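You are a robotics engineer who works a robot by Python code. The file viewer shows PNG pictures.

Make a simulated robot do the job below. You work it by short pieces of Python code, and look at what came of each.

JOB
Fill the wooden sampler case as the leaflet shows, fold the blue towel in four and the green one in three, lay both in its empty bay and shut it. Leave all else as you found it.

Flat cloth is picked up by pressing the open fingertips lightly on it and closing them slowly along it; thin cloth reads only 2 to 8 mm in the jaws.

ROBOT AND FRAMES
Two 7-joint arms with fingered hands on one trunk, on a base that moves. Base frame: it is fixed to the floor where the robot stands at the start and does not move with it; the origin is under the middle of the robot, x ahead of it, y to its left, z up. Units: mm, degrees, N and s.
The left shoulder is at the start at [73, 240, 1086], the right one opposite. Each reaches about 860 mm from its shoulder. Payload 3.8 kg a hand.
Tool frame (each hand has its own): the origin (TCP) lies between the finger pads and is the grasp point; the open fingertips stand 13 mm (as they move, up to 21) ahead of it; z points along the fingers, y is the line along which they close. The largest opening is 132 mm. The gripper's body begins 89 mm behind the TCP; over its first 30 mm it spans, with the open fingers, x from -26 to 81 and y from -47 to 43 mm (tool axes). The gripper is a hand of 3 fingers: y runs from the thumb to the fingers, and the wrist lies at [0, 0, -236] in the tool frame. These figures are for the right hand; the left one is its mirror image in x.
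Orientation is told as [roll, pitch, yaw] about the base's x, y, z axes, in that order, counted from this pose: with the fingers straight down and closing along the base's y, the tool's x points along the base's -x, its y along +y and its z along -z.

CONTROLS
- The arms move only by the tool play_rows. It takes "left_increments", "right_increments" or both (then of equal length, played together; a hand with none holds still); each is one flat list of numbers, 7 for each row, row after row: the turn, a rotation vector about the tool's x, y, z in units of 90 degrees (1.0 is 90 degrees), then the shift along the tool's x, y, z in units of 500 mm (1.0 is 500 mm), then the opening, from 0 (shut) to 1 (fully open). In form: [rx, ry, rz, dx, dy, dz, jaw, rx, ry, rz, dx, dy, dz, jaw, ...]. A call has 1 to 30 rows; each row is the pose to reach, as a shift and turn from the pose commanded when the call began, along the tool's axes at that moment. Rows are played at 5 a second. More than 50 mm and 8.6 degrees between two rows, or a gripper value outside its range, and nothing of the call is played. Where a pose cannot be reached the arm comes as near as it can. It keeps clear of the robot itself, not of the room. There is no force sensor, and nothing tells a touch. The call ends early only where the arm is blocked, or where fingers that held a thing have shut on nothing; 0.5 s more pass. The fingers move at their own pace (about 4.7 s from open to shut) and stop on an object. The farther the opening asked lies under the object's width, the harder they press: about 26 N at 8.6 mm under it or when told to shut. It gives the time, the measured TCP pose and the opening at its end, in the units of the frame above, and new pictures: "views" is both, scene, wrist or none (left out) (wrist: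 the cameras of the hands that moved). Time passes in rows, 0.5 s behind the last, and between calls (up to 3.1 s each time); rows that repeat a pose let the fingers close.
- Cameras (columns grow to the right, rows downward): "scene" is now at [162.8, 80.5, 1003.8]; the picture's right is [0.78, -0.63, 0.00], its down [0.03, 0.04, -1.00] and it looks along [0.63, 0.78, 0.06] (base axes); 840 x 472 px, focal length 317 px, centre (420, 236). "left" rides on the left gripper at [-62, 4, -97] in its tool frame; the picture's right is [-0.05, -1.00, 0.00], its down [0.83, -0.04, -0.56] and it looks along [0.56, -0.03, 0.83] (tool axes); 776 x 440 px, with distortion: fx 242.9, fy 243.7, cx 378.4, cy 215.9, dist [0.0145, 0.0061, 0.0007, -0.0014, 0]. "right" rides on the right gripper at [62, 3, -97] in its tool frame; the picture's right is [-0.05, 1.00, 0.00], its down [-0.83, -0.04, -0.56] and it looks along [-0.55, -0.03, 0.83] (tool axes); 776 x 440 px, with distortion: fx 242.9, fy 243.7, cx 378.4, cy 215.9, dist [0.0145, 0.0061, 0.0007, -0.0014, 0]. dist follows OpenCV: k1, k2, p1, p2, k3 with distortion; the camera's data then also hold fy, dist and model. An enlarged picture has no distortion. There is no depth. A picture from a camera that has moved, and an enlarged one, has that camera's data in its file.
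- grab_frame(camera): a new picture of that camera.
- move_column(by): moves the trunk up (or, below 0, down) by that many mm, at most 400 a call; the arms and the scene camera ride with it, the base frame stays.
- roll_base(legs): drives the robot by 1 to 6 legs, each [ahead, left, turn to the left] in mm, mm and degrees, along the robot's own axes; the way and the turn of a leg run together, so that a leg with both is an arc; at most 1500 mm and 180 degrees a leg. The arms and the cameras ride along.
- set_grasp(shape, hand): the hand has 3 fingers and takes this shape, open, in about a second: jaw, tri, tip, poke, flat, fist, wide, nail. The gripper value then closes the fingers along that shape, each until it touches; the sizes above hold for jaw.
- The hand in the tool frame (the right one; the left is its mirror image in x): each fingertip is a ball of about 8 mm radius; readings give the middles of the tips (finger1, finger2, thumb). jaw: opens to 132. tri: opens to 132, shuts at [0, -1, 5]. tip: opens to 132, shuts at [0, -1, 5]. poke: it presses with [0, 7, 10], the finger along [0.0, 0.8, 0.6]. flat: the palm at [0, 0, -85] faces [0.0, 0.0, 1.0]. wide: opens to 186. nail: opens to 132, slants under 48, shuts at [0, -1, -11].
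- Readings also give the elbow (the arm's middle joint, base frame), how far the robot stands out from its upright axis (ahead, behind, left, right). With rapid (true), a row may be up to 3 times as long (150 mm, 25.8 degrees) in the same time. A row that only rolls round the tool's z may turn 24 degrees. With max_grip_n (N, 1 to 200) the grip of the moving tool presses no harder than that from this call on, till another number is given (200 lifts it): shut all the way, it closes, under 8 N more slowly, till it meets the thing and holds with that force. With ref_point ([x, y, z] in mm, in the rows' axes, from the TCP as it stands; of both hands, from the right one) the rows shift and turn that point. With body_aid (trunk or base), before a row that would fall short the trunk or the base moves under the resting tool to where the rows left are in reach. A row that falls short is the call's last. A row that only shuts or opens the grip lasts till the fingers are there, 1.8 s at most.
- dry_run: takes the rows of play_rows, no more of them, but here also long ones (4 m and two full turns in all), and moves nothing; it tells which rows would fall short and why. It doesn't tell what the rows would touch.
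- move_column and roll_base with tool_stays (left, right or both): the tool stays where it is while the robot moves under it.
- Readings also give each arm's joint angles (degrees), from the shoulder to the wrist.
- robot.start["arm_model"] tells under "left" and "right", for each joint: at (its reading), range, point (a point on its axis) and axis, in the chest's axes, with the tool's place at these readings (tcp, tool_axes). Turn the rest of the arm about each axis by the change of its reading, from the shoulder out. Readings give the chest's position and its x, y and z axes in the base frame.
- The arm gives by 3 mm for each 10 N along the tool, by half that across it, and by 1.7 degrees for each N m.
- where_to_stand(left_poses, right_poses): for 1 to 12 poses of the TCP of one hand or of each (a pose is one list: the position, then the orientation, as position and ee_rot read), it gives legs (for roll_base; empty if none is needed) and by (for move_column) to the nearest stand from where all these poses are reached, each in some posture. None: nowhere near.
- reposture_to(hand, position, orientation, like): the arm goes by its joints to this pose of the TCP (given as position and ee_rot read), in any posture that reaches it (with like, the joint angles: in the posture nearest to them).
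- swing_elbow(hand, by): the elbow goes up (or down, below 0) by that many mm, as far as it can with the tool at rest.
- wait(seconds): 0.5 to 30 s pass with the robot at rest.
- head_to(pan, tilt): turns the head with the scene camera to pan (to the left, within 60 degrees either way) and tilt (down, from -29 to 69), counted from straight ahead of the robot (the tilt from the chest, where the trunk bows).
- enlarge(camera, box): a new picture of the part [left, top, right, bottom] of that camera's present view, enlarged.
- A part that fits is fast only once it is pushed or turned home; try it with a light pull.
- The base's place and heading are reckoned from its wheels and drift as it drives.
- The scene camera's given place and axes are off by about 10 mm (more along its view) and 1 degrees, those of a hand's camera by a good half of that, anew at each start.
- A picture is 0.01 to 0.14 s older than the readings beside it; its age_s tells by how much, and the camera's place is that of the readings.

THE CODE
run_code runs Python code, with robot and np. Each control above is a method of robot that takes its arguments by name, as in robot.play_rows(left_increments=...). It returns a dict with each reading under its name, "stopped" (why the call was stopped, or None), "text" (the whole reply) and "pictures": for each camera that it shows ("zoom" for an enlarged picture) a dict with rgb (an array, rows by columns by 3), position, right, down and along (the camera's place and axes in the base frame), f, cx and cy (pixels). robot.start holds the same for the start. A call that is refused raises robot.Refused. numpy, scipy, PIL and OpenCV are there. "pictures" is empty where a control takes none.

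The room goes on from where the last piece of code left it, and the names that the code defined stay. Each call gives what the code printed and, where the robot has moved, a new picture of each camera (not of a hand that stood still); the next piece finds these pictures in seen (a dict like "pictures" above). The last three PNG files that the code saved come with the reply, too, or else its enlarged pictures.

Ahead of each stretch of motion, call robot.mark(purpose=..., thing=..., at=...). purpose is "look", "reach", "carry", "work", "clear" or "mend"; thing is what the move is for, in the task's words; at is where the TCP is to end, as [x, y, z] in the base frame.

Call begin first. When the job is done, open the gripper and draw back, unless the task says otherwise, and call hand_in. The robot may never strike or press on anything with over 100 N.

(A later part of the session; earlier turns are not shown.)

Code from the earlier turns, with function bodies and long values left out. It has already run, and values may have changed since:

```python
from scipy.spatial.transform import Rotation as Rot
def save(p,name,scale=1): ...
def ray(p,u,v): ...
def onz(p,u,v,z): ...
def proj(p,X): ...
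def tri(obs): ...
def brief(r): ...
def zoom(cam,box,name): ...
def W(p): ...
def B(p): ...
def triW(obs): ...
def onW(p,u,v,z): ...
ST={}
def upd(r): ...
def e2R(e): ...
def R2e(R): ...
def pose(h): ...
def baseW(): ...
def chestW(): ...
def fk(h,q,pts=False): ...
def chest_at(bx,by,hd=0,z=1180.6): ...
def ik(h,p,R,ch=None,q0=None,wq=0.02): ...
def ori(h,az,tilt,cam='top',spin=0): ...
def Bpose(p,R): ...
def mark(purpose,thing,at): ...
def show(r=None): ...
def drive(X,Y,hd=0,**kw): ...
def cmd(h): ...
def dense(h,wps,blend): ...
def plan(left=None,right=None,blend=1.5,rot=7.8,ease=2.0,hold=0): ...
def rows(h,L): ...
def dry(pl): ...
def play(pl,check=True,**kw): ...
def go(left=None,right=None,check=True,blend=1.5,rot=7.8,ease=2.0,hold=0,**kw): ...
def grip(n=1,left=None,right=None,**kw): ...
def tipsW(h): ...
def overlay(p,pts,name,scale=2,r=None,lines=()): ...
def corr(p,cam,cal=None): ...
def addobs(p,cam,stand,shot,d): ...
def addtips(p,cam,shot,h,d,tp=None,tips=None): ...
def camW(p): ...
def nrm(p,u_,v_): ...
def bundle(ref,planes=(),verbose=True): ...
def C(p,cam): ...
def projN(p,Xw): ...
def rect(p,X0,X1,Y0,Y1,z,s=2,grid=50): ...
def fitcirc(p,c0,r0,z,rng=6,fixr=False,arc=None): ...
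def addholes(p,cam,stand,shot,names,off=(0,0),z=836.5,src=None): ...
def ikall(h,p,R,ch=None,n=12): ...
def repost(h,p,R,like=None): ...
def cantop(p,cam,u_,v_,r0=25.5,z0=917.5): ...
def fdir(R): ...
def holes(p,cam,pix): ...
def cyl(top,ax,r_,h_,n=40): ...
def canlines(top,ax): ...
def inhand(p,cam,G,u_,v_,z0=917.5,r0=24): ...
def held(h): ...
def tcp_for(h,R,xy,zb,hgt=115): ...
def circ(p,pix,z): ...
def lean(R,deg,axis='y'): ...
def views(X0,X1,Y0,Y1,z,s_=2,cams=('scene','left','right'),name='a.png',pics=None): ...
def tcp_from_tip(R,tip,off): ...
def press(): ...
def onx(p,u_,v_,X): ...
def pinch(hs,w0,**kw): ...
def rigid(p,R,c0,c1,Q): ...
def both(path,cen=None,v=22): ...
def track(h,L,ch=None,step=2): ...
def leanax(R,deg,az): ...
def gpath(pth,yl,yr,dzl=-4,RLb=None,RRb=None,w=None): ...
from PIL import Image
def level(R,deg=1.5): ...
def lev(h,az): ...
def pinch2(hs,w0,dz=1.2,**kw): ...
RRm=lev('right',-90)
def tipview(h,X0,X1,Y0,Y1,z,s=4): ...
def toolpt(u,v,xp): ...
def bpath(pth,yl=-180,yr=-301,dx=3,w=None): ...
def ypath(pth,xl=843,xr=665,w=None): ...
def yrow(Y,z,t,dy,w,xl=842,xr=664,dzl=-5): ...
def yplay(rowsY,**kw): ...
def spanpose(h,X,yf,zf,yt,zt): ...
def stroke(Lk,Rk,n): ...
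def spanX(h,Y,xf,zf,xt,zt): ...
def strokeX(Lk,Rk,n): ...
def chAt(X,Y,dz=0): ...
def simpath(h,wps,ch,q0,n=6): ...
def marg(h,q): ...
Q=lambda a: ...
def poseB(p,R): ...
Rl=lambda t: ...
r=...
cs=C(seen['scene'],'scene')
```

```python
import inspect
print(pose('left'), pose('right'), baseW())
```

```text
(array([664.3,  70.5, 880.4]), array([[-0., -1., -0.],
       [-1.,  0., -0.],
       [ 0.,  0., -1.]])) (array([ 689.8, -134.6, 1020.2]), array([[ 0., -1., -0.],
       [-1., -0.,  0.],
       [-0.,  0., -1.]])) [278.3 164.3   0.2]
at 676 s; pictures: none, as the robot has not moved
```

```python
ps=robot.grab_frame(camera='scene')['pictures']['scene']
pl_=robot.grab_frame(camera='left')['pictures']['left']
pr_=robot.grab_frame(camera='right')['pictures']['right']
save(ps,'s.png',2)
im=rect(C(ps,'scene'),540,1000,-150,650,806,1.8)
Image.fromarray(im).save('r.png')
Image.fromarray(np.vstack([np.asarray(pl_['rgb']),np.asarray(pr_['rgb'])]).astype(np.uint8)).resize((1164,1320)).save('h.png')
print(ST.keys())
```

```text
dict_keys(['stopped', 'time', 'left_position', 'left_ee_rot', 'left_gripper_width', 'left_shape', 'left_fingertips', 'left_joint angles', 'left_elbow', 'right_position', 'right_ee_rot', 'right_gripper_width', 'right_shape', 'right_fingertips', 'right_joint angles', 'right_elbow', 'trunk travel left (down, up)', 'robot x, y, heading', 'stands out', 'chest position', 'chest axes', 'head pan, tilt', "right joints allow a turn about the tool's z of", "left joints allow a turn about the tool's z of", 'left hand out of reach, approached as far as the arm can', 'cut short'])
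at 676 s; pictures: s.png, r.png, h.png
```

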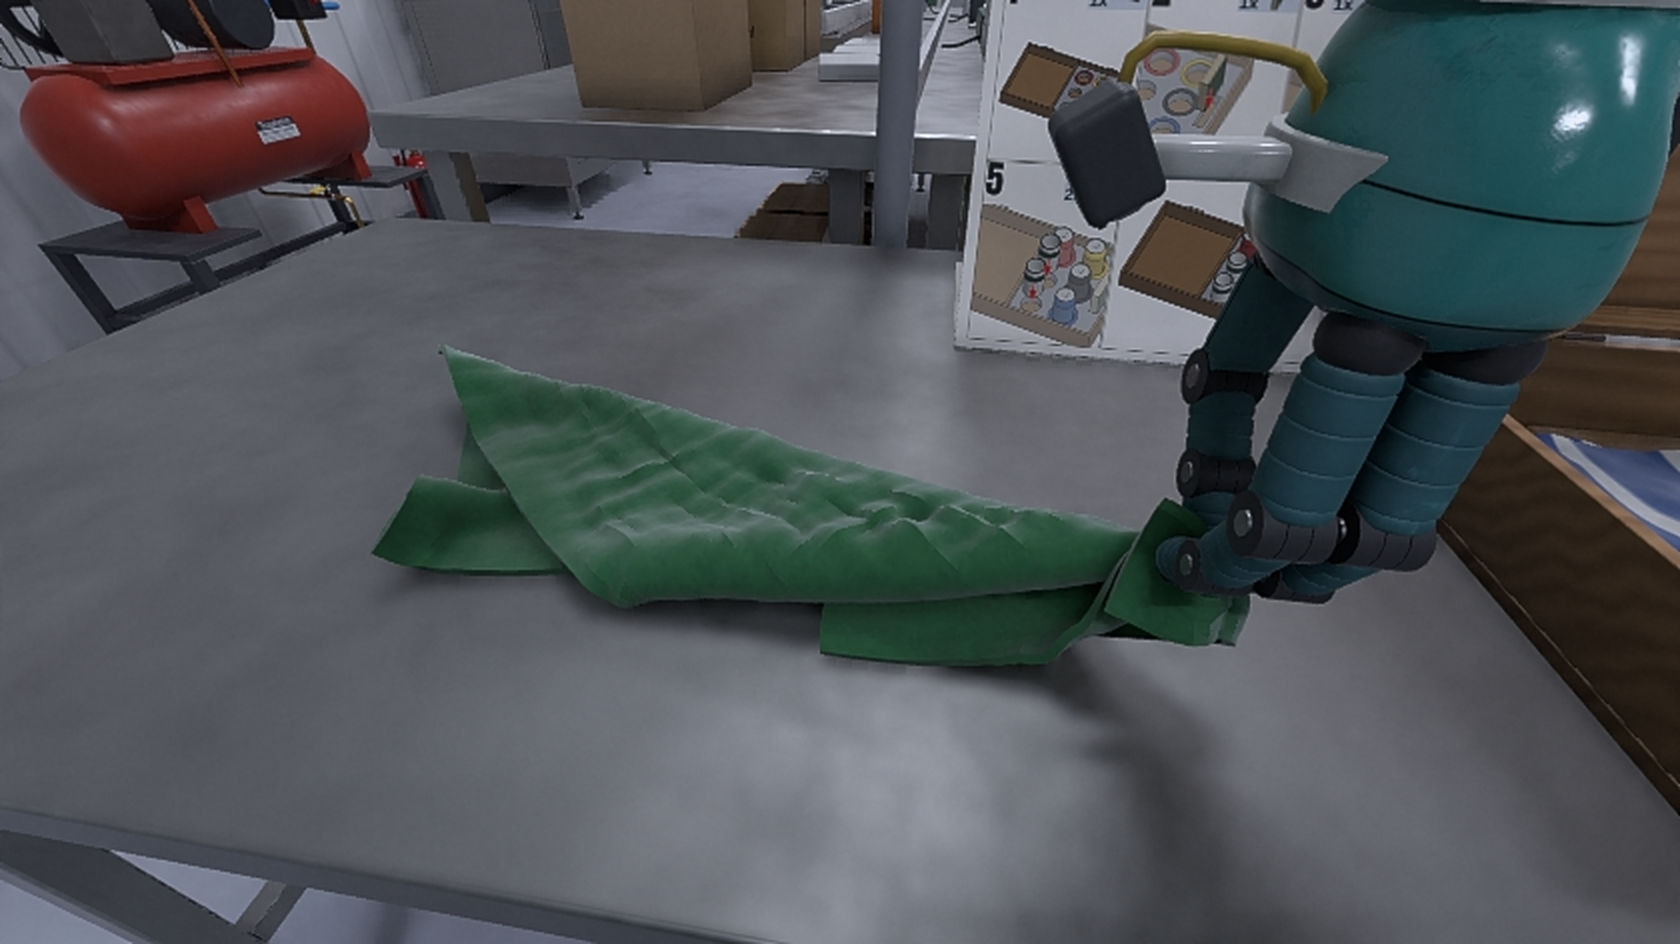

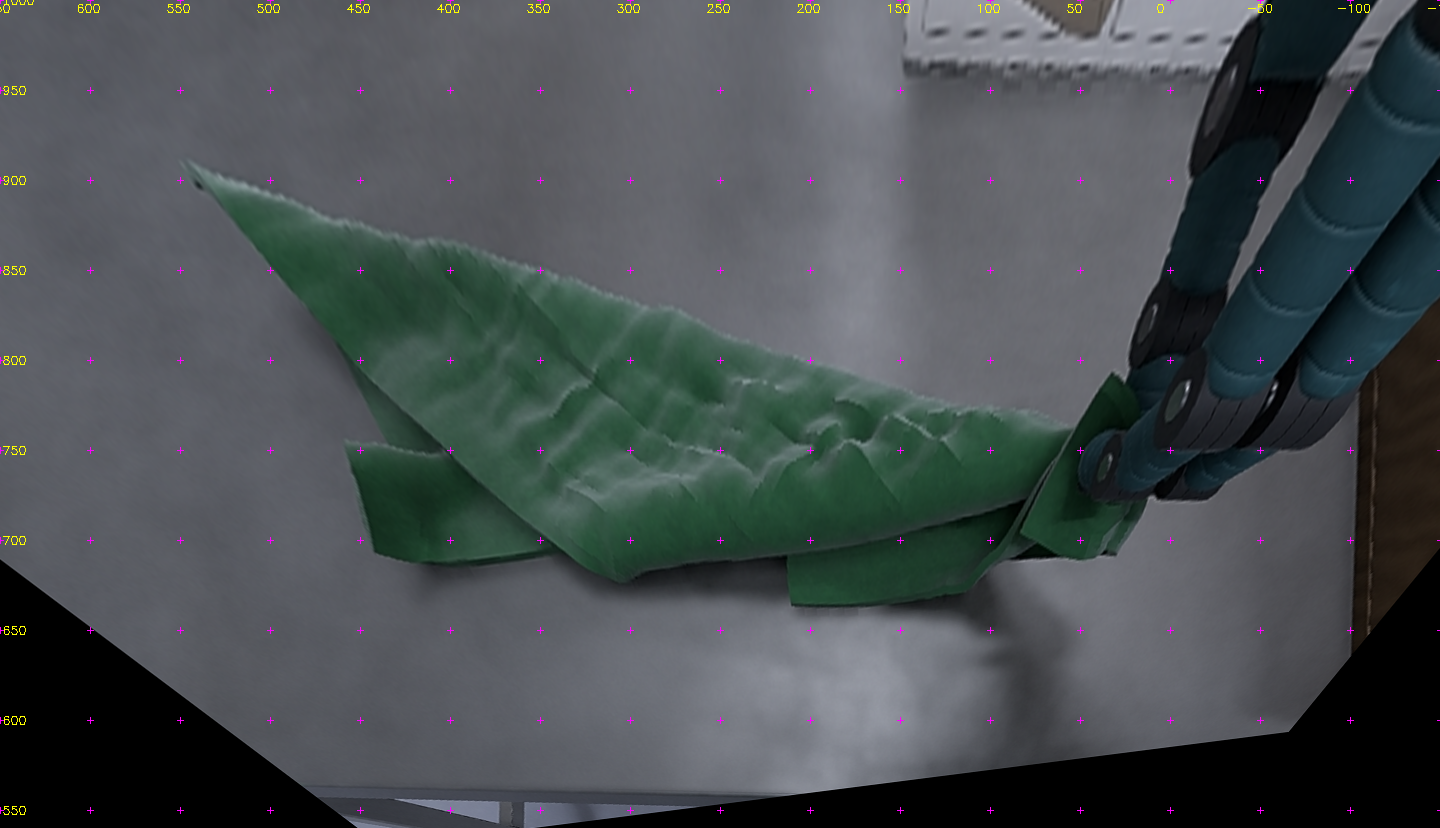

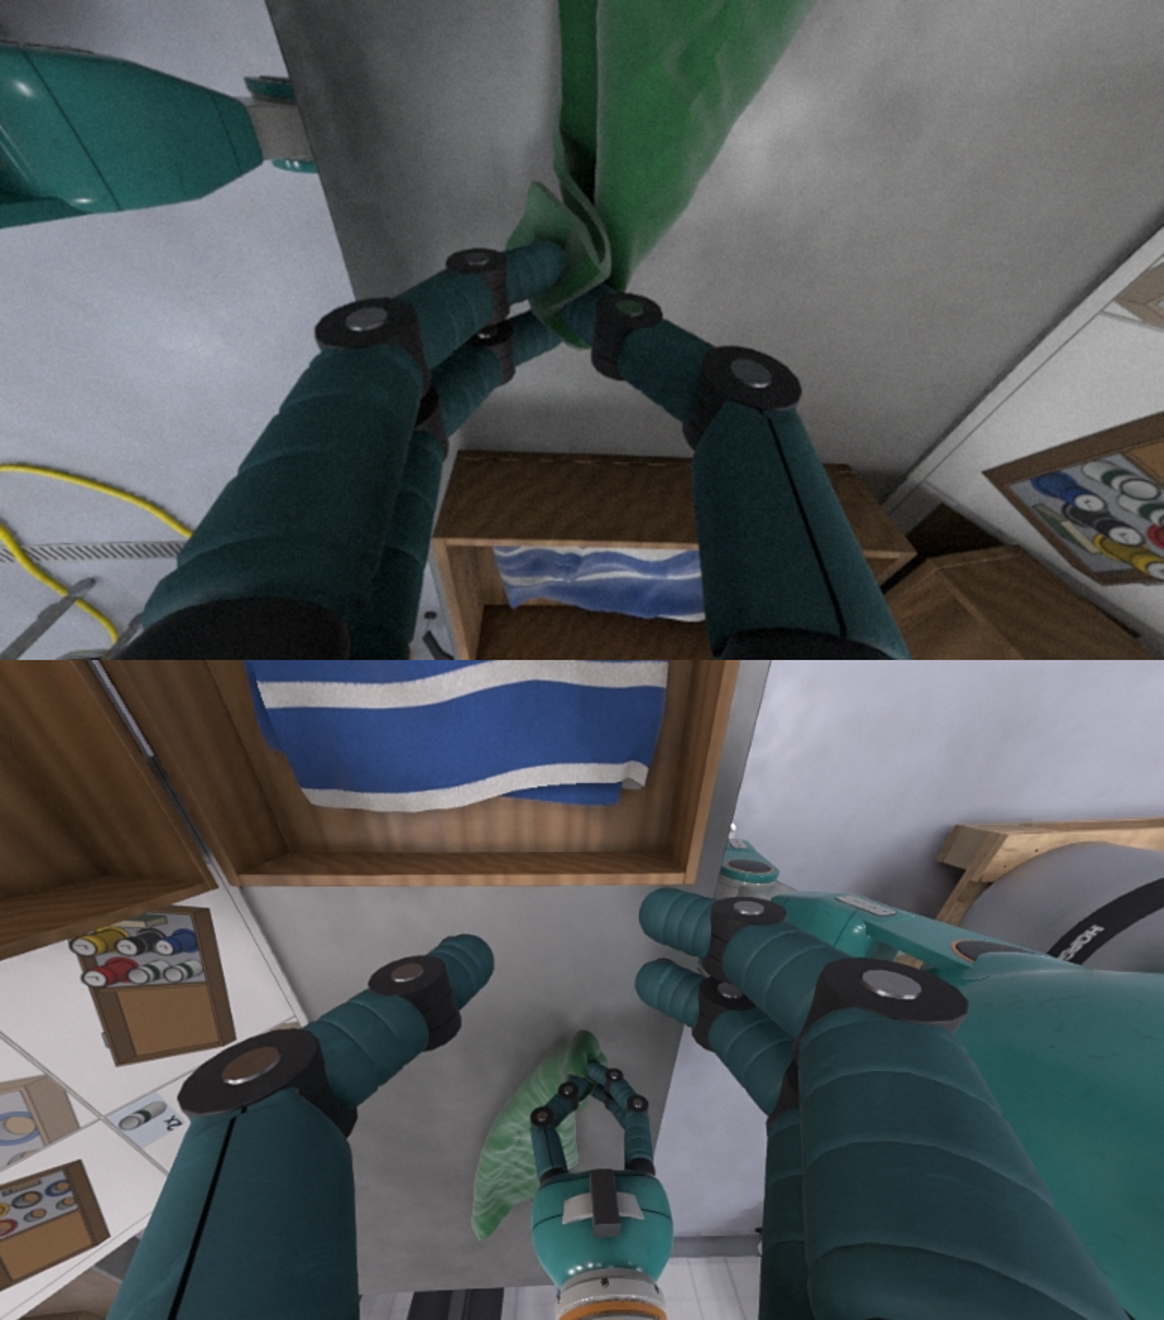

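```python
z1=zoom('scene',[170,160,340,310],'z1.png')
z2=zoom('scene',[390,230,640,350],'z2.png')
z3=zoom('right',[290,230,440,400],'z3.png')
print(W(ps['position']), ST['left_joint angles'], ST['right_joint angles'])
```

```text
[ 484.6  176.5 1042. ] [101.5, 17.4, -91.4, 86.7, -85.6, 71.8, 88.3] [75.1, 79.2, -53.3, 111.6, 98.5, -96.9, -131.4]
at 676 s; pictures: z1.png, z2.png, z3.png
```

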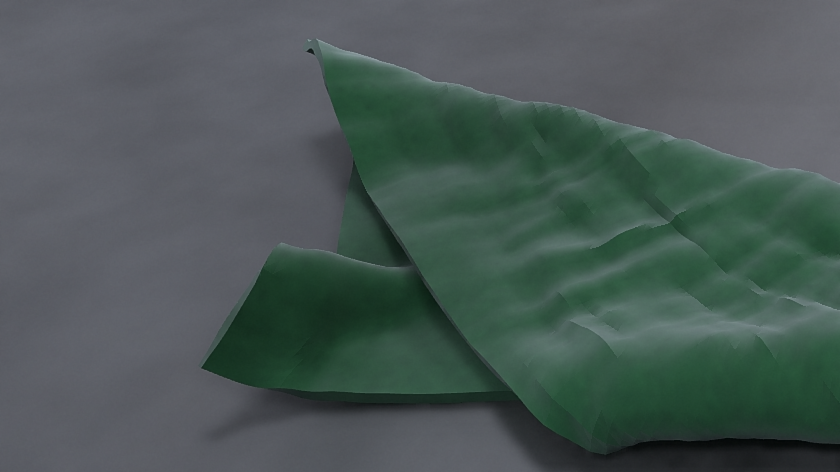

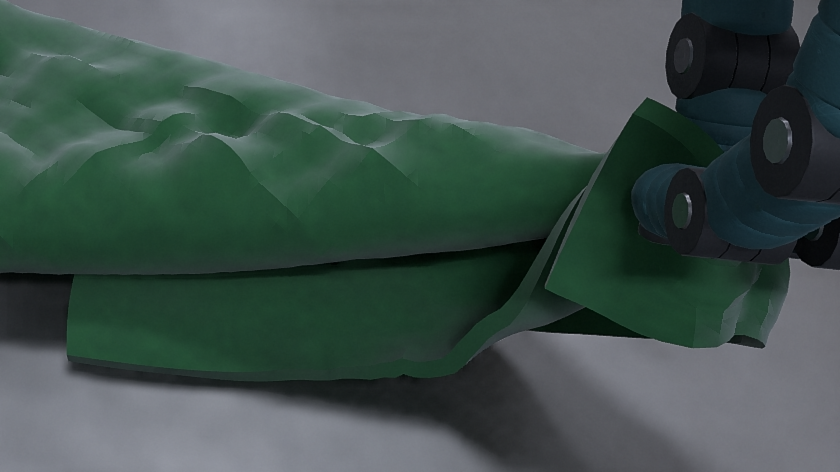

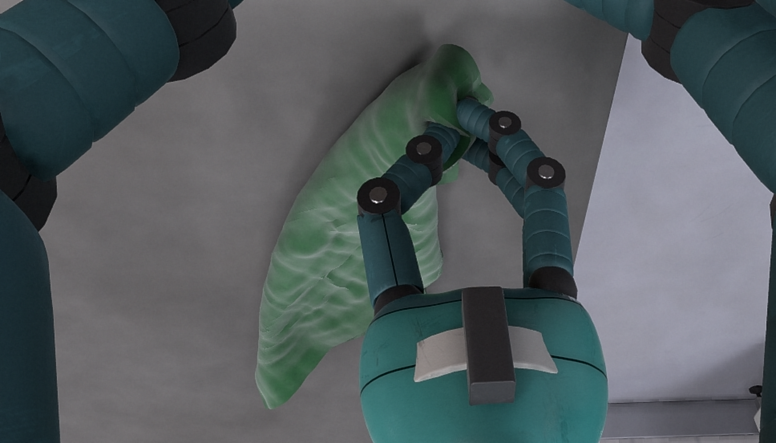

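```python
RLa=ori('left',90,0)
mark('mend','green towel',[705,180,1340])
r=go(left=[([685,130,1050],lean(RLa,-10,'x'),None,36),([705,180,1340],lean(RLa,-28,'x'),None,36)],hold=3)
print(ST['left_joint angles'])
```

```text
19 rows: every row is in reach
left [ 704.1  180.4 1340.2] z [-0.0, -0.47, -0.88] y [-1.0, 0.0, 0.0] w 0.0 q [124, 50, -61, 72, -52, 98, 66] elb [ 561.5  490.9 1379. ]
right [ 689.8 -134.7 1020.2] z [-0.02, 0.0, -1.0] y [-1.0, -0.04, 0.02] w 43.6 q [75, 80, -53, 112, 99, -97, -131] elb [ 485.5 -345.1 1220. ]
base [278.2 164.2   0.2] chest [ 266.   162.  1180.3] t 680.0
[124.1, 49.8, -60.7, 71.9, -52.0, 97.5, 65.5]
at 680 s; pictures: scene, left
```

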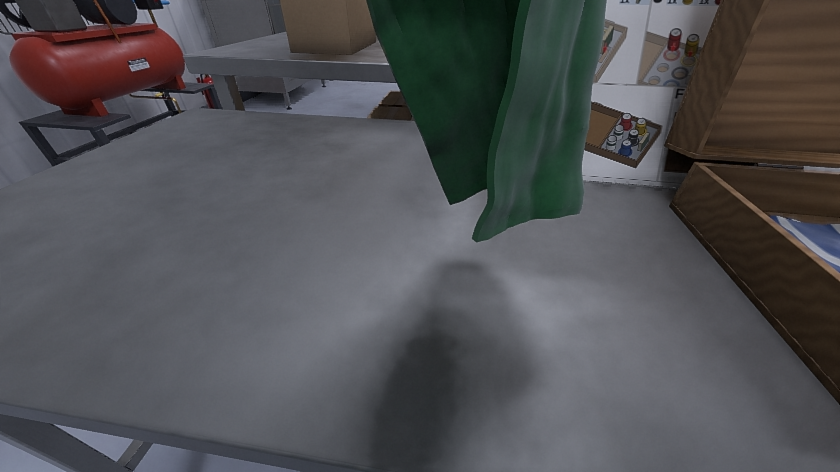

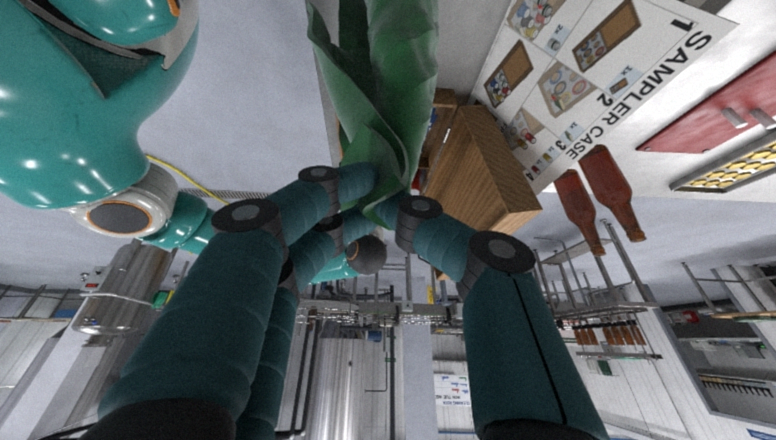

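```python
ps=robot.grab_frame(camera='scene')['pictures']['scene']
pl_=robot.grab_frame(camera='left')['pictures']['left']
pr_=robot.grab_frame(camera='right')['pictures']['right']
save(ps,'s.png',2); save(pr_,'r.png',2)
z3=zoom('left',[270,0,500,200],'z3.png')
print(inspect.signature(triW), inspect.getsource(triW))
```

```text
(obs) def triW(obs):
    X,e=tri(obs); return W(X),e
at 684 s; pictures: s.png, r.png, z3.png
```

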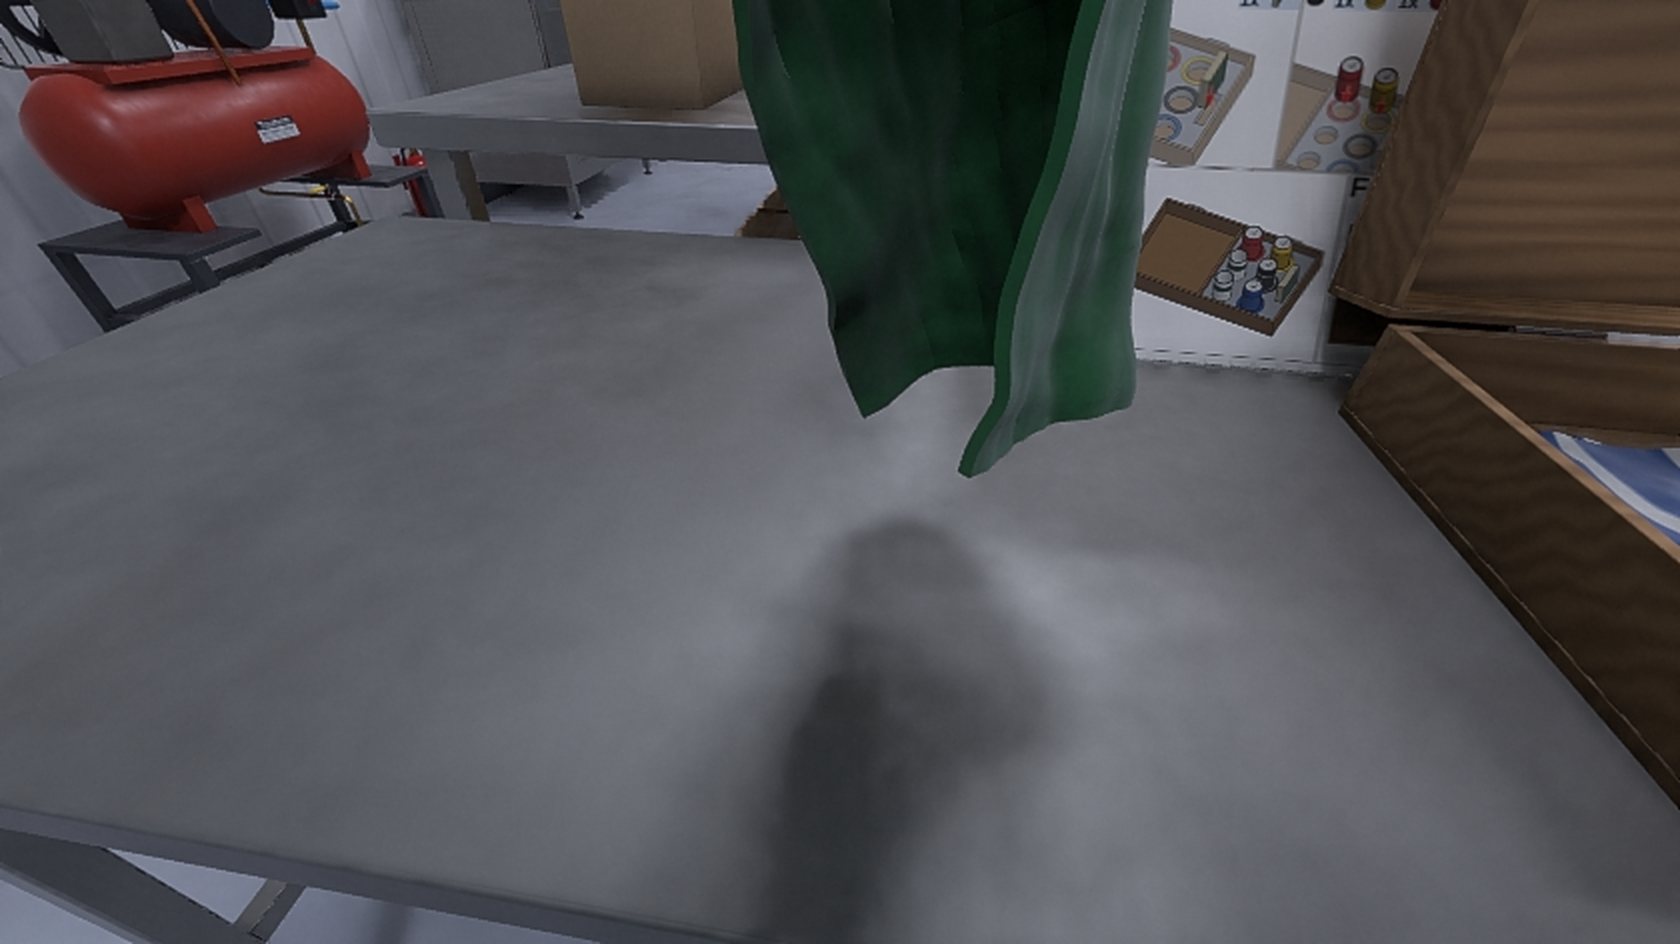

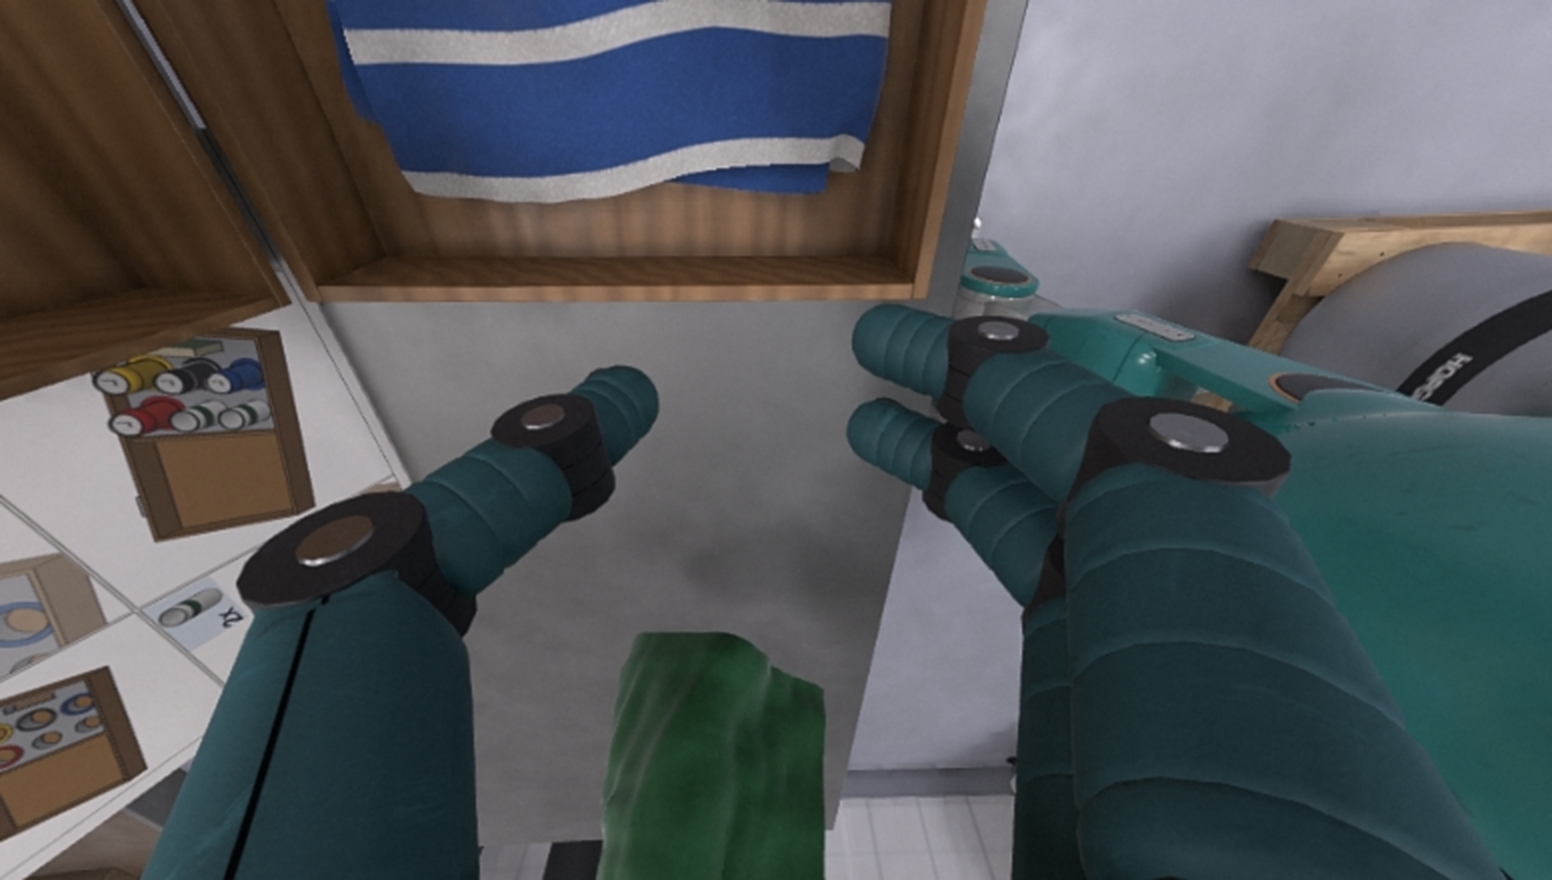

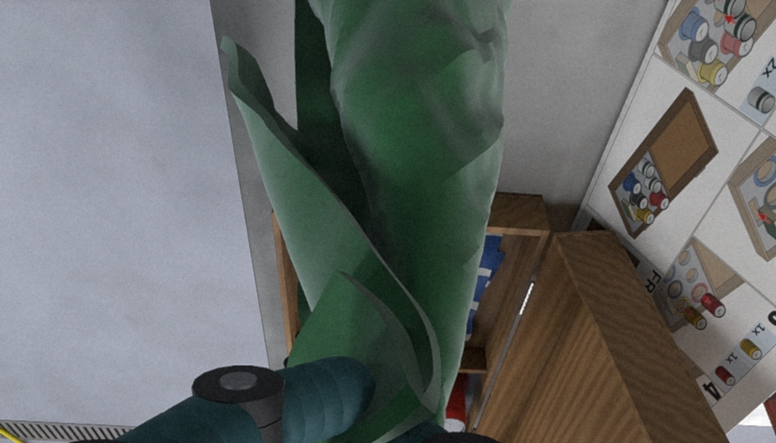

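```python
for h in('left','right'):
    m=robot.start['arm_model'][h]
    print(h, [j['range'] for j in m['joints']] if 'joints' in m else m)
cs=C(ps,'scene'); cr=C(pr_,'right'); cl=C(pl_,'left')
print(triW([(cs,483,236),(cr,412,345)]))
```

```text
left {'at': [55.05, 136.94, -4.58, 107.8, -40.23, 101.58, -65.49], 'range': [[-66.0, 170.0], [-23.0, 147.0], [-147.0, 147.0], [2.0, 144.0], [-164.0, 164.0], [-115.0, 115.0], [-172.0, 172.0]], 'point': [[20.0, 173.9, 0.0], [36.7, 240.3, 8.3], [-2.6, 312.4, 59.4], [-75.8, 475.0, 200.9], [-12.8, 455.2, 275.6], [133.3, 372.1, 388.3], [156.5, 372.0, 338.4]], 'axis': [[0.0, -0.9553, -0.2955], [0.5729, -0.2422, 0.783], [0.4067, -0.7454, -0.5281], [0.6636, 0.6384, -0.39], [-0.7221, 0.4105, -0.5568], [0.3805, 0.9079, 0.1759], [-0.4211, 0.0008, 0.907]], 'slides': [False, False, False, False, False, False, False], 'tcp': [232.8, 371.9, 173.9], 'tool_axes': [[-0.907, 0.0047, -0.4211], [0.0046, 1.0, 0.0013], [0.4211, -0.0008, -0.907]]}
right {'at': [144.34, 43.01, -72.87, 97.4, 123.84, -97.51, 0.31], 'range': [[-66.0, 170.0], [-23.0, 147.0], [-147.0, 147.0], [2.0, 144.0], [-164.0, 164.0], [-115.0, 115.0], [-172.0, 172.0]], 'point': [[20.0, -173.9, 0.0], [31.9, -232.0, 35.3], [82.7, -251.3, 115.3], [201.2, -267.7, 309.0], [210.5, -175.6, 346.0], [197.5, 24.8, 371.2], [220.7, 25.3, 321.3]], 'axis': [[0.0, -0.9553, 0.2955], [0.8124, -0.1723, -0.557], [0.5248, -0.2001, 0.8274], [-0.8512, -0.1195, 0.511], [-0.0643, 0.9902, 0.1245], [0.9066, 0.0058, 0.4219], [0.4218, 0.0094, -0.9066]], 'slides': [False, False, False, False, False, False, False], 'tcp': [297.2, 27.0, 156.9], 'tool_axes': [[-0.9067, -0.0004, -0.4218], [-0.0044, 1.0, 0.0083], [0.4218, 0.0094, -0.9066]]}
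(array([645.4, 164.6, 923.3]), [0.9, 0.9])
at 684 s; pictures: none, as the robot has not moved
```

```python
def curve3(ca,A,cb,Bp):
    Bp=np.array(Bp,float); Bd=np.vstack([np.linspace(a,b,30) for a,b in zip(Bp[:-1],Bp[1:])])
    for u,v in A:
        res=[triW([(ca,u,v),(cb,*q)]) for q in Bd]; i=int(np.argmin([r[1][0] for r in res])); print((u,v),res[i][0].round(),res[i][1],Bd[i].round())
curve3(cs,[(483,236),(505,223),(530,211),(565,203)],cr,[(412,345),(385,333),(367,318),(318,317)])
curve3(cs,[(500,200),(503,160),(520,110),(535,50)],cr,[(412,345),(412,439)])
RLt=Rot.from_euler('z',70,degrees=True).as_matrix()@lean(RLa,-28,'x')
pLt=np.array([760,130,1340.])
RRg=ori('right',50,72,'under')
pRg=np.array([767,84,945.])
ch=chestW()
print(simpath('left',[pose('left'),(pLt,RLt),([800,520,1100],RLa)],ch,ST['left_joint angles']))
print(simpath('right',[pose('right'),(pRg-80*RRg[:,2],RRg),(pRg,RRg),([800,100,1100],RRm)],ch,ST['right_joint angles']))
```

```text
(483, 236) [645. 165. 923.] [0.9, 0.9] [412. 345.]
(505, 223) [650. 152. 929.] [0.0, 0.0] [410. 344.]
(530, 211) [657. 138. 934.] [0.0, 0.0] [405. 342.]
(565, 203) [651. 124. 945.] [0.4, 0.4] [412. 345.]
(500, 200) [649. 158. 945.] [0.1, 0.1] [412. 358.]
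(503, 160) [652. 160. 967.] [0.5, 0.5] [412. 377.]
(520, 110) [655. 156. 990.] [0.2, 0.2] [412. 397.]
(535, 50) [ 658.  154. 1014.] [0.1, 0.1] [412. 423.]
[([142, 40, -84, 71, -67, 87, 134], 0, [526.0, 416.0, 1443.0]), ([111, 73, -93, 76, -69, 92, 24], 0, [518.0, 616.0, 1314.0])]
[([18, 66, -26, 130, 57, -21, -85], 0.1, [369.0, -365.0, 1042.0]), ([28, 51, -33, 120, 50, -28, -85], 0, [422.0, -308.0, 985.0]), ([104, 37, -66, 69, 98, -104, -123], 0, [622.0, -125.0, 1265.0])]
at 684 s; pictures: none, as the robot has not moved
```

```python
Bp=np.array([(412,345),(385,333),(380,325),(367,318),(345,316),(318,317),(310,340)],float)
for u,v in [(505,223),(530,211),(550,208),(565,203),(567,180),(432,208),(465,184),(497,183)]:
    print((u,v),[(triW([(cs,u,v),(cr,*q)])[0].round().astype(int).tolist(),triW([(cs,u,v),(cr,*q)])[1][0]) for q in Bp])
z1=zoom('right',[280,290,440,440],'z1.png'); z2=zoom('scene',[400,120,620,250],'z2.png')
```

```text
(505, 223) [([648, 153, 931], 0.3), ([682, 148, 911], 3.9), ([691, 145, 903], 1.5), ([709, 142, 892], 2.9), ([738, 140, 881], 11.1), ([773, 138, 871], 23.1), ([770, 142, 891], 37.8)]
(530, 211) [([650, 140, 938], 0.9), ([683, 133, 921], 2.9), ([691, 129, 914], 0.6), ([709, 125, 904], 1.9), ([736, 121, 895], 9.4), ([768, 117, 887], 20.5), ([767, 122, 905], 34.4)]
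(550, 208) [([650, 131, 942], 0.2), ([683, 122, 926], 4.2), ([690, 118, 919], 2.1), ([707, 113, 910], 3.4), ([733, 108, 903], 10.8), ([763, 103, 896], 21.5), ([762, 108, 913], 34.8)]
(565, 203) [([651, 124, 945], 0.4), ([683, 114, 931], 4.3), ([690, 110, 924], 2.2), ([706, 104, 916], 3.6), ([732, 98, 909], 10.7), ([761, 92, 904], 21.0), ([759, 97, 919], 33.9)]
(567, 180) [([654, 122, 952], 5.1), ([686, 112, 938], 2.3), ([694, 107, 932], 4.7), ([710, 102, 925], 3.9), ([736, 96, 919], 2.3), ([765, 90, 914], 11.6), ([765, 96, 928], 24.5)]
(432, 208) [([649, 189, 923], 12.2), ([689, 193, 899], 10.4), ([698, 192, 890], 13.9), ([720, 194, 876], 13.9), ([757, 199, 859], 6.9), ([802, 207, 843], 4.8), ([801, 211, 864], 23.0)]
(465, 184) [([653, 170, 936], 14.8), ([690, 169, 917], 13.7), ([699, 167, 909], 17.1), ([720, 166, 898], 17.4), ([753, 168, 886], 11.5), ([794, 171, 873], 1.7), ([794, 177, 891], 15.0)]
(497, 183) [([653, 154, 941], 11.5), ([689, 150, 924], 9.8), ([698, 147, 917], 12.8), ([717, 144, 907], 12.7), ([747, 143, 897], 6.6), ([784, 142, 887], 3.1), ([784, 148, 904], 18.5)]
at 688 s; pictures: z1.png, z2.png
```

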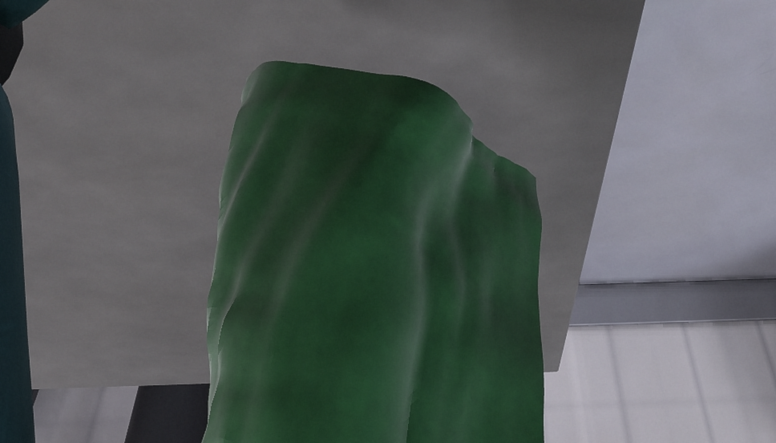

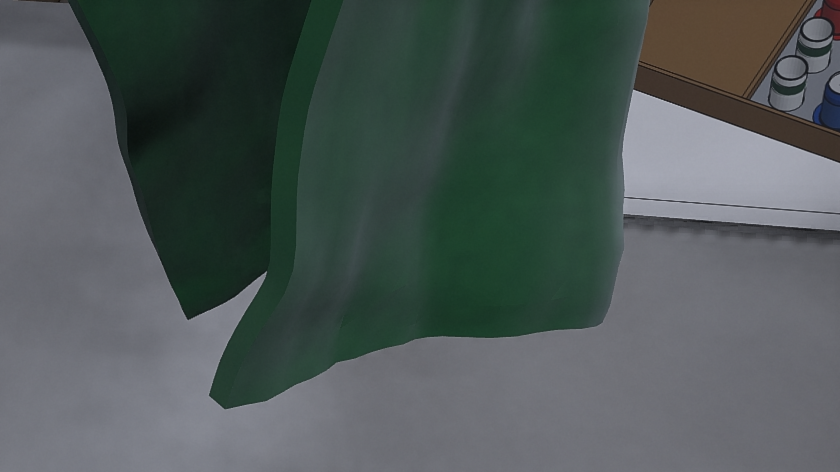

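```python
Rz70=Rot.from_euler('z',70,degrees=True).as_matrix()
pRg=pLt+Rz70@(np.array([667,150,941.])-pose('left')[0]); print(pRg)
RRg=ori('right',46,72,'under')
mark('reach','green towel',pRg)
r=go(left=[(pLt,RLt,None,20)],right=[(pRg-75*RRg[:,2],RRg,52,25)],rot=5.5,ease=4,hold=3)
```

```text
[775.9  84.8 940.8]
23 rows: every row is in reach
left [ 759.6  130.4 1340. ] z [0.44, -0.16, -0.88] y [-0.34, -0.94, -0.0] w 0.0 q [140, 40, -80, 71, -70, 89, 135] elb [ 533.7  416.  1435. ]
right [726.8  33.3 964.4] z [0.66, 0.68, -0.31] y [-0.72, 0.69, -0.0] w 51.2 q [21, 65, -31, 130, 37, -23, -66] elb [ 379.8 -358.3 1035.9]
base [278.2 164.2   0.2] chest [ 265.8  162.1 1180.4] t 692.7
at 693 s; pictures: scene, right, left
```

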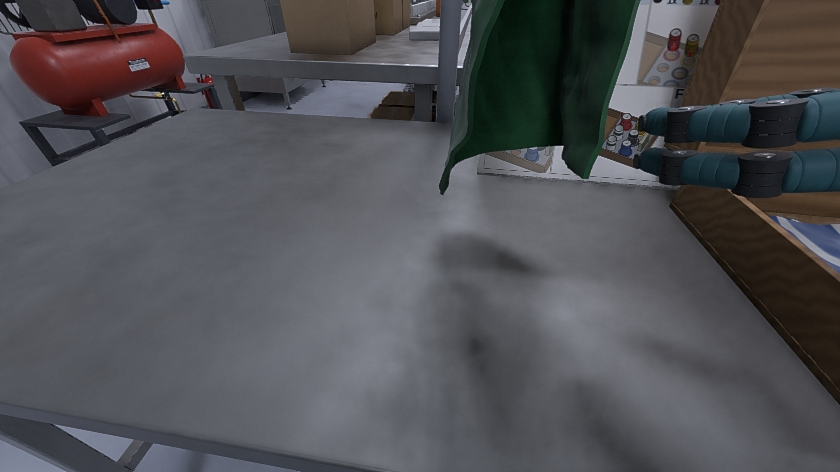

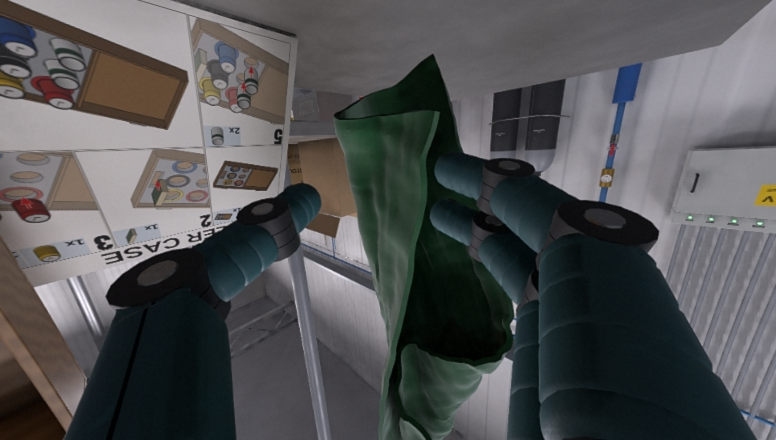

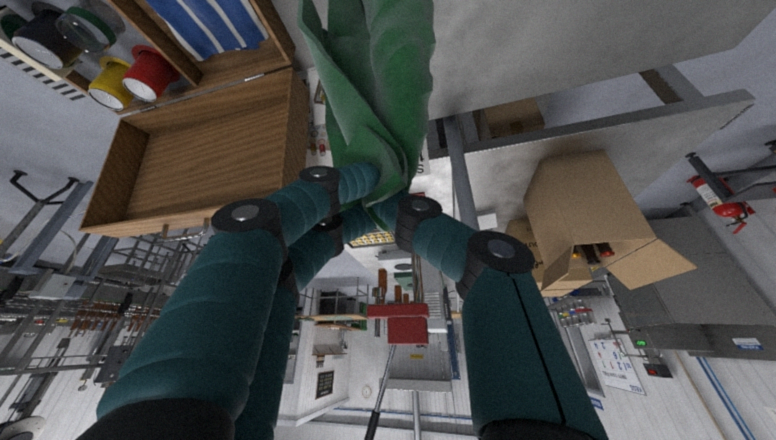

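```python
ps=robot.grab_frame(camera='scene')['pictures']['scene']
pr_=robot.grab_frame(camera='right')['pictures']['right']
cs=C(ps,'scene'); cr=C(pr_,'right')
a=np.asarray(ps['rgb'])[0:250,400:760].astype(np.uint8); b_=np.asarray(pr_['rgb'])[30:280,250:610].astype(np.uint8)
Image.fromarray(a).resize((1440,1000),Image.LANCZOS).save('a.png'); Image.fromarray(b_).resize((1440,1000),Image.LANCZOS).save('b.png')
```

```text
at 693 s; pictures: a.png, b.png
```

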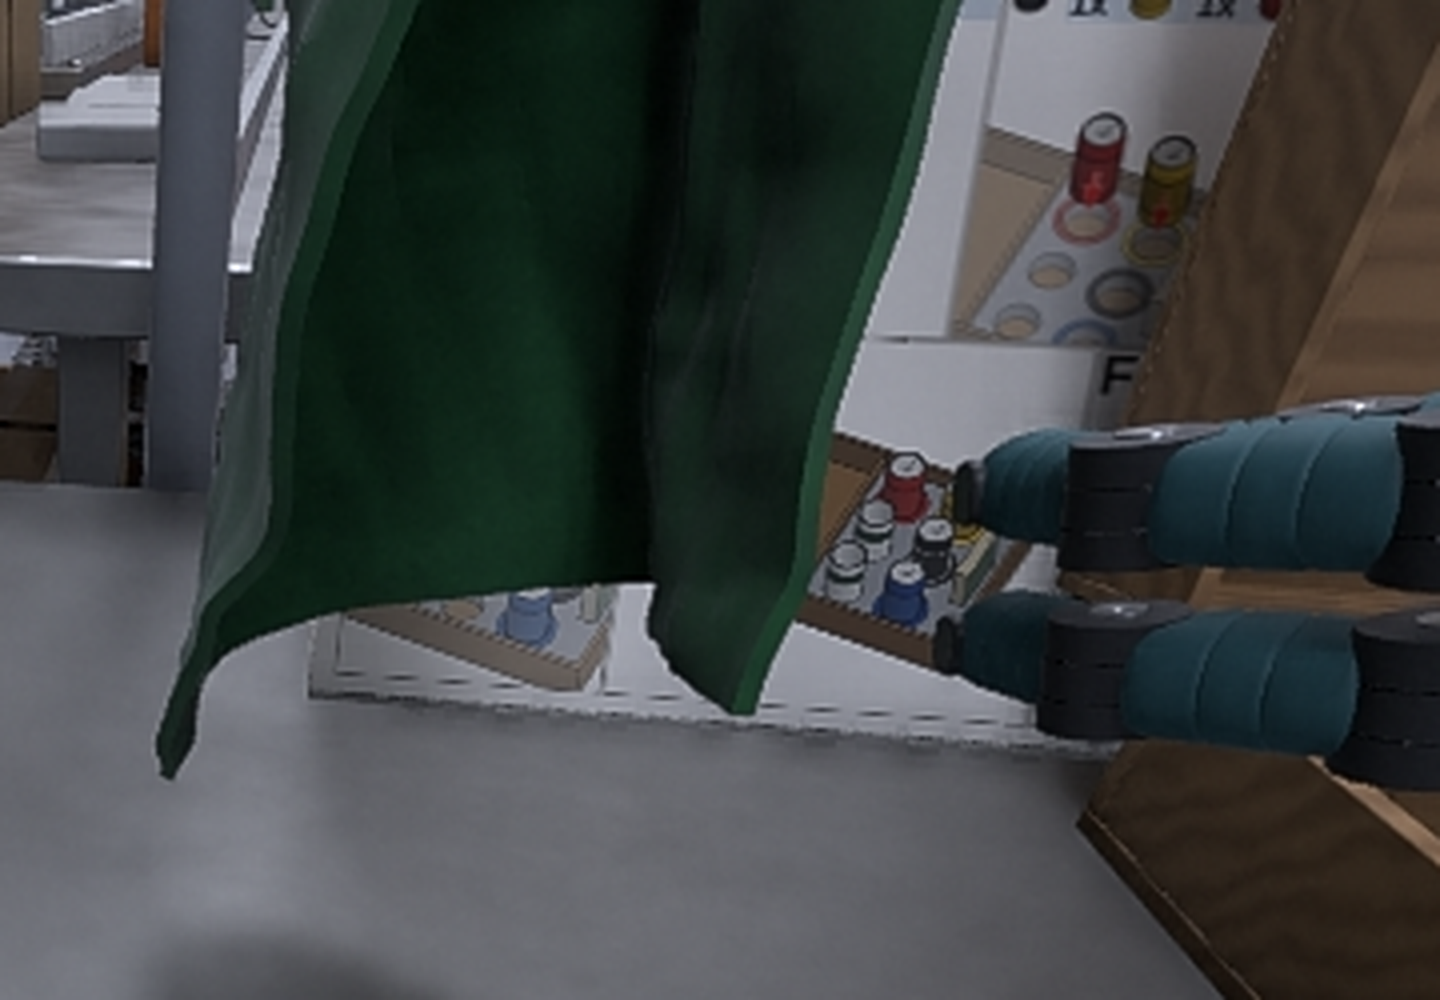

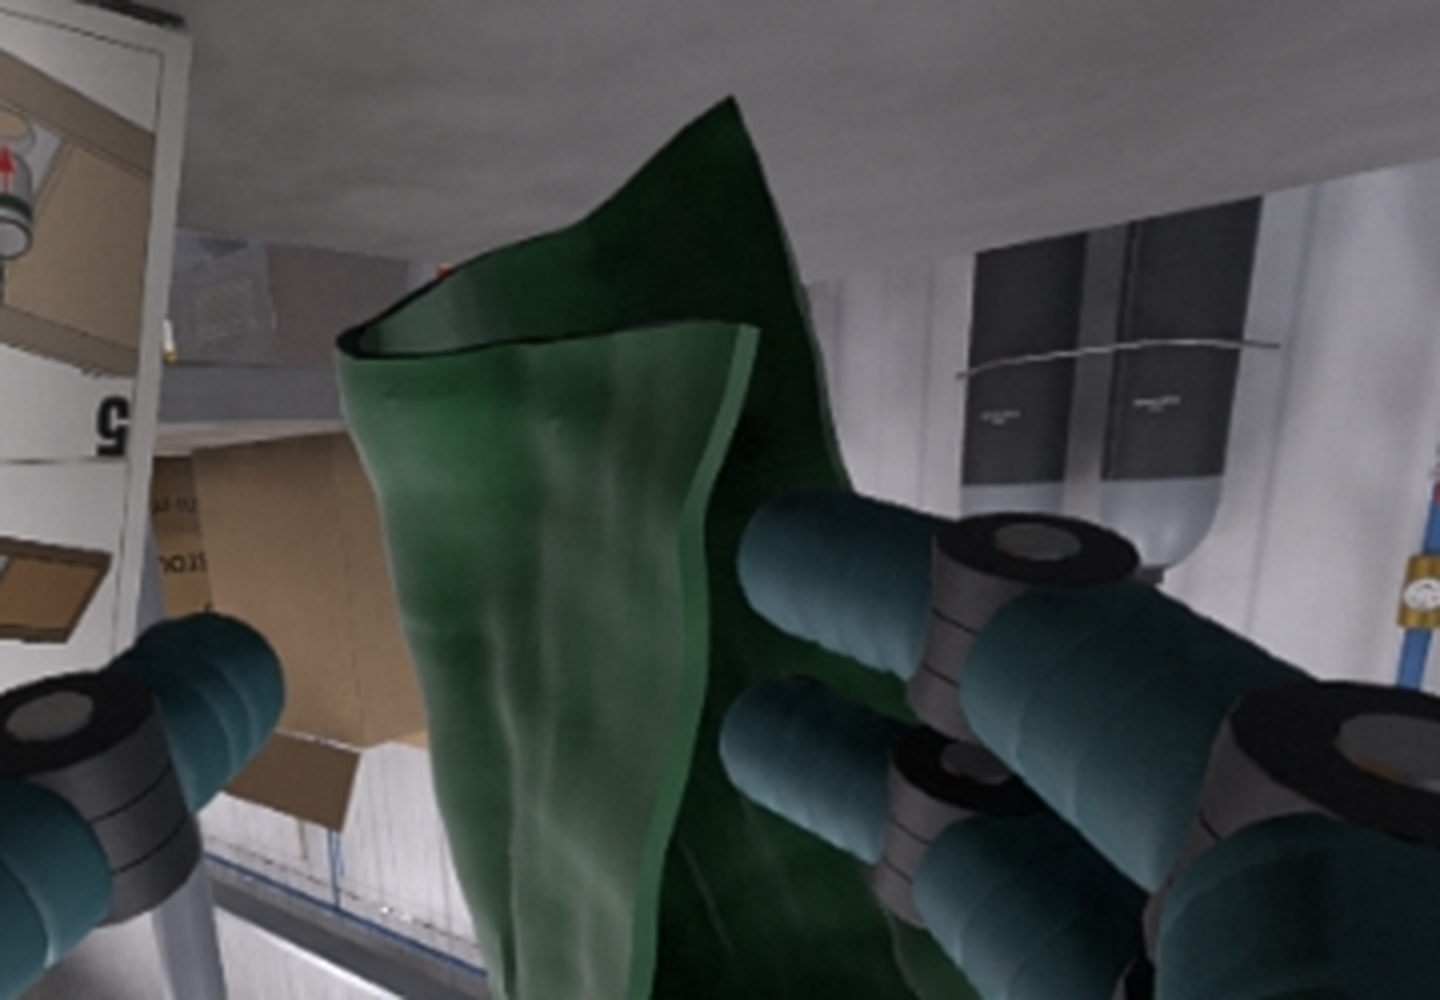

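```python
sa=lambda u,v:(400+u/4-0.375,v/4-0.375); sb=lambda u,v:(250+u/4-0.375,30+v/4-0.375)
pR,RR_=pose('right')
def inT(P): return (RR_.T@(P-pR)).round()
D_,e=triW([(cs,*sa(742,713)),(cr,*sb(748,325))]); print('D',D_.round(),e,inT(D_))
C_,e=triW([(cs,*sa(168,778)),(cr,*sb(731,96))]); print('C',C_.round(),e,inT(C_))
def c3(A,Bp):
    Bp=np.array(Bp,float); Bd=np.vstack([np.linspace(a,b,30) for a,b in zip(Bp[:-1],Bp[1:])])
    for u,v in A:
        res=[triW([(cs,*sa(u,v)),(cr,*sb(*q))]) for q in Bd]; i=int(np.argmin([r[1][0] for r in res])); print((u,v),res[i][0].round(),res[i][1],Bd[i].round(),inT(res[i][0]))
c3([(803,570),(818,440),(870,280),(915,130)],[(748,325),(692,530),(695,700),(645,900),(640,1000)])
c3([(700,690),(660,650),(652,600)],[(748,325),(620,335),(520,345),(380,358),(340,345)])
# where the cameras put a finger tip
print(triW([(cs,*sa(1005,645)),(cr,*sb(805,555))]),tipsW('right'))
```

```text
D [729.  85. 924.] [1.0, 1.0] [27. 34. 49.]
C [805. 195. 857.] [1.6, 1.6] [ 50.  56. 196.]
(803, 570) [735.  81. 948.] [0.2, 0.2] [698. 509.] [ 3. 27. 43.]
(818, 440) [738.  85. 970.] [0.0, 0.0] [694. 653.] [-19.  27.  41.]
(870, 280) [742.  84. 994.] [0.2, 0.2] [671. 797.] [-43.  24.  36.]
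(915, 130) [ 747.   83. 1015.] [0.1, 0.1] [645. 907.] [-63.  20.  32.]
(700, 690) [736.  91. 924.] [0.0, 0.0] [735. 326.] [24. 34. 58.]
(660, 650) [757.  93. 922.] [0.0, 0.0] [629. 334.] [20. 20. 74.]
(652, 600) [786.  88. 921.] [0.1, 0.1] [481. 349.] [16. -4. 90.]
(array([705. ,  58.8, 950.4]), [1.3, 1.3]) [array([703.7,  57.7, 951.3]), array([709.4,  62.7, 973.4]), array([753.6,  12.4, 963.5])]
at 693 s; pictures: none, as the robot has not moved
```

```python
p0,R_=cmd('right')
pg=p0+R_@np.array([0,18,58.])
mark('reach','green towel',pg)
r=go(right=[(p0+R_@np.array([0,20,16.]),R_,52,16),(pg,R_,50,16)],blend=0.7)
r=grip(2,right=0)
```

```text
7 rows: every row is in reach
left [ 758.7  130.1 1340.8] z [0.44, -0.16, -0.88] y [-0.34, -0.94, -0.0] w 0.0 q [140, 40, -80, 71, -70, 90, 135] elb [ 532.9  416.5 1436. ]
right [751.9  85.5 946.5] z [0.66, 0.68, -0.31] y [-0.72, 0.69, 0.0] w 50.8 q [27, 53, -36, 125, 31, -30, -67] elb [ 416.  -313.4  988. ]
base [278.2 164.2   0.2] chest [ 265.8  162.1 1180.4] t 694.6
{'right': (0.0, [[12.1, 5.3, 6.4], [-12.5, 4.6, 4.7], [0.0, -5.6, 3.9]])}
at 698 s; pictures: scene, right
```

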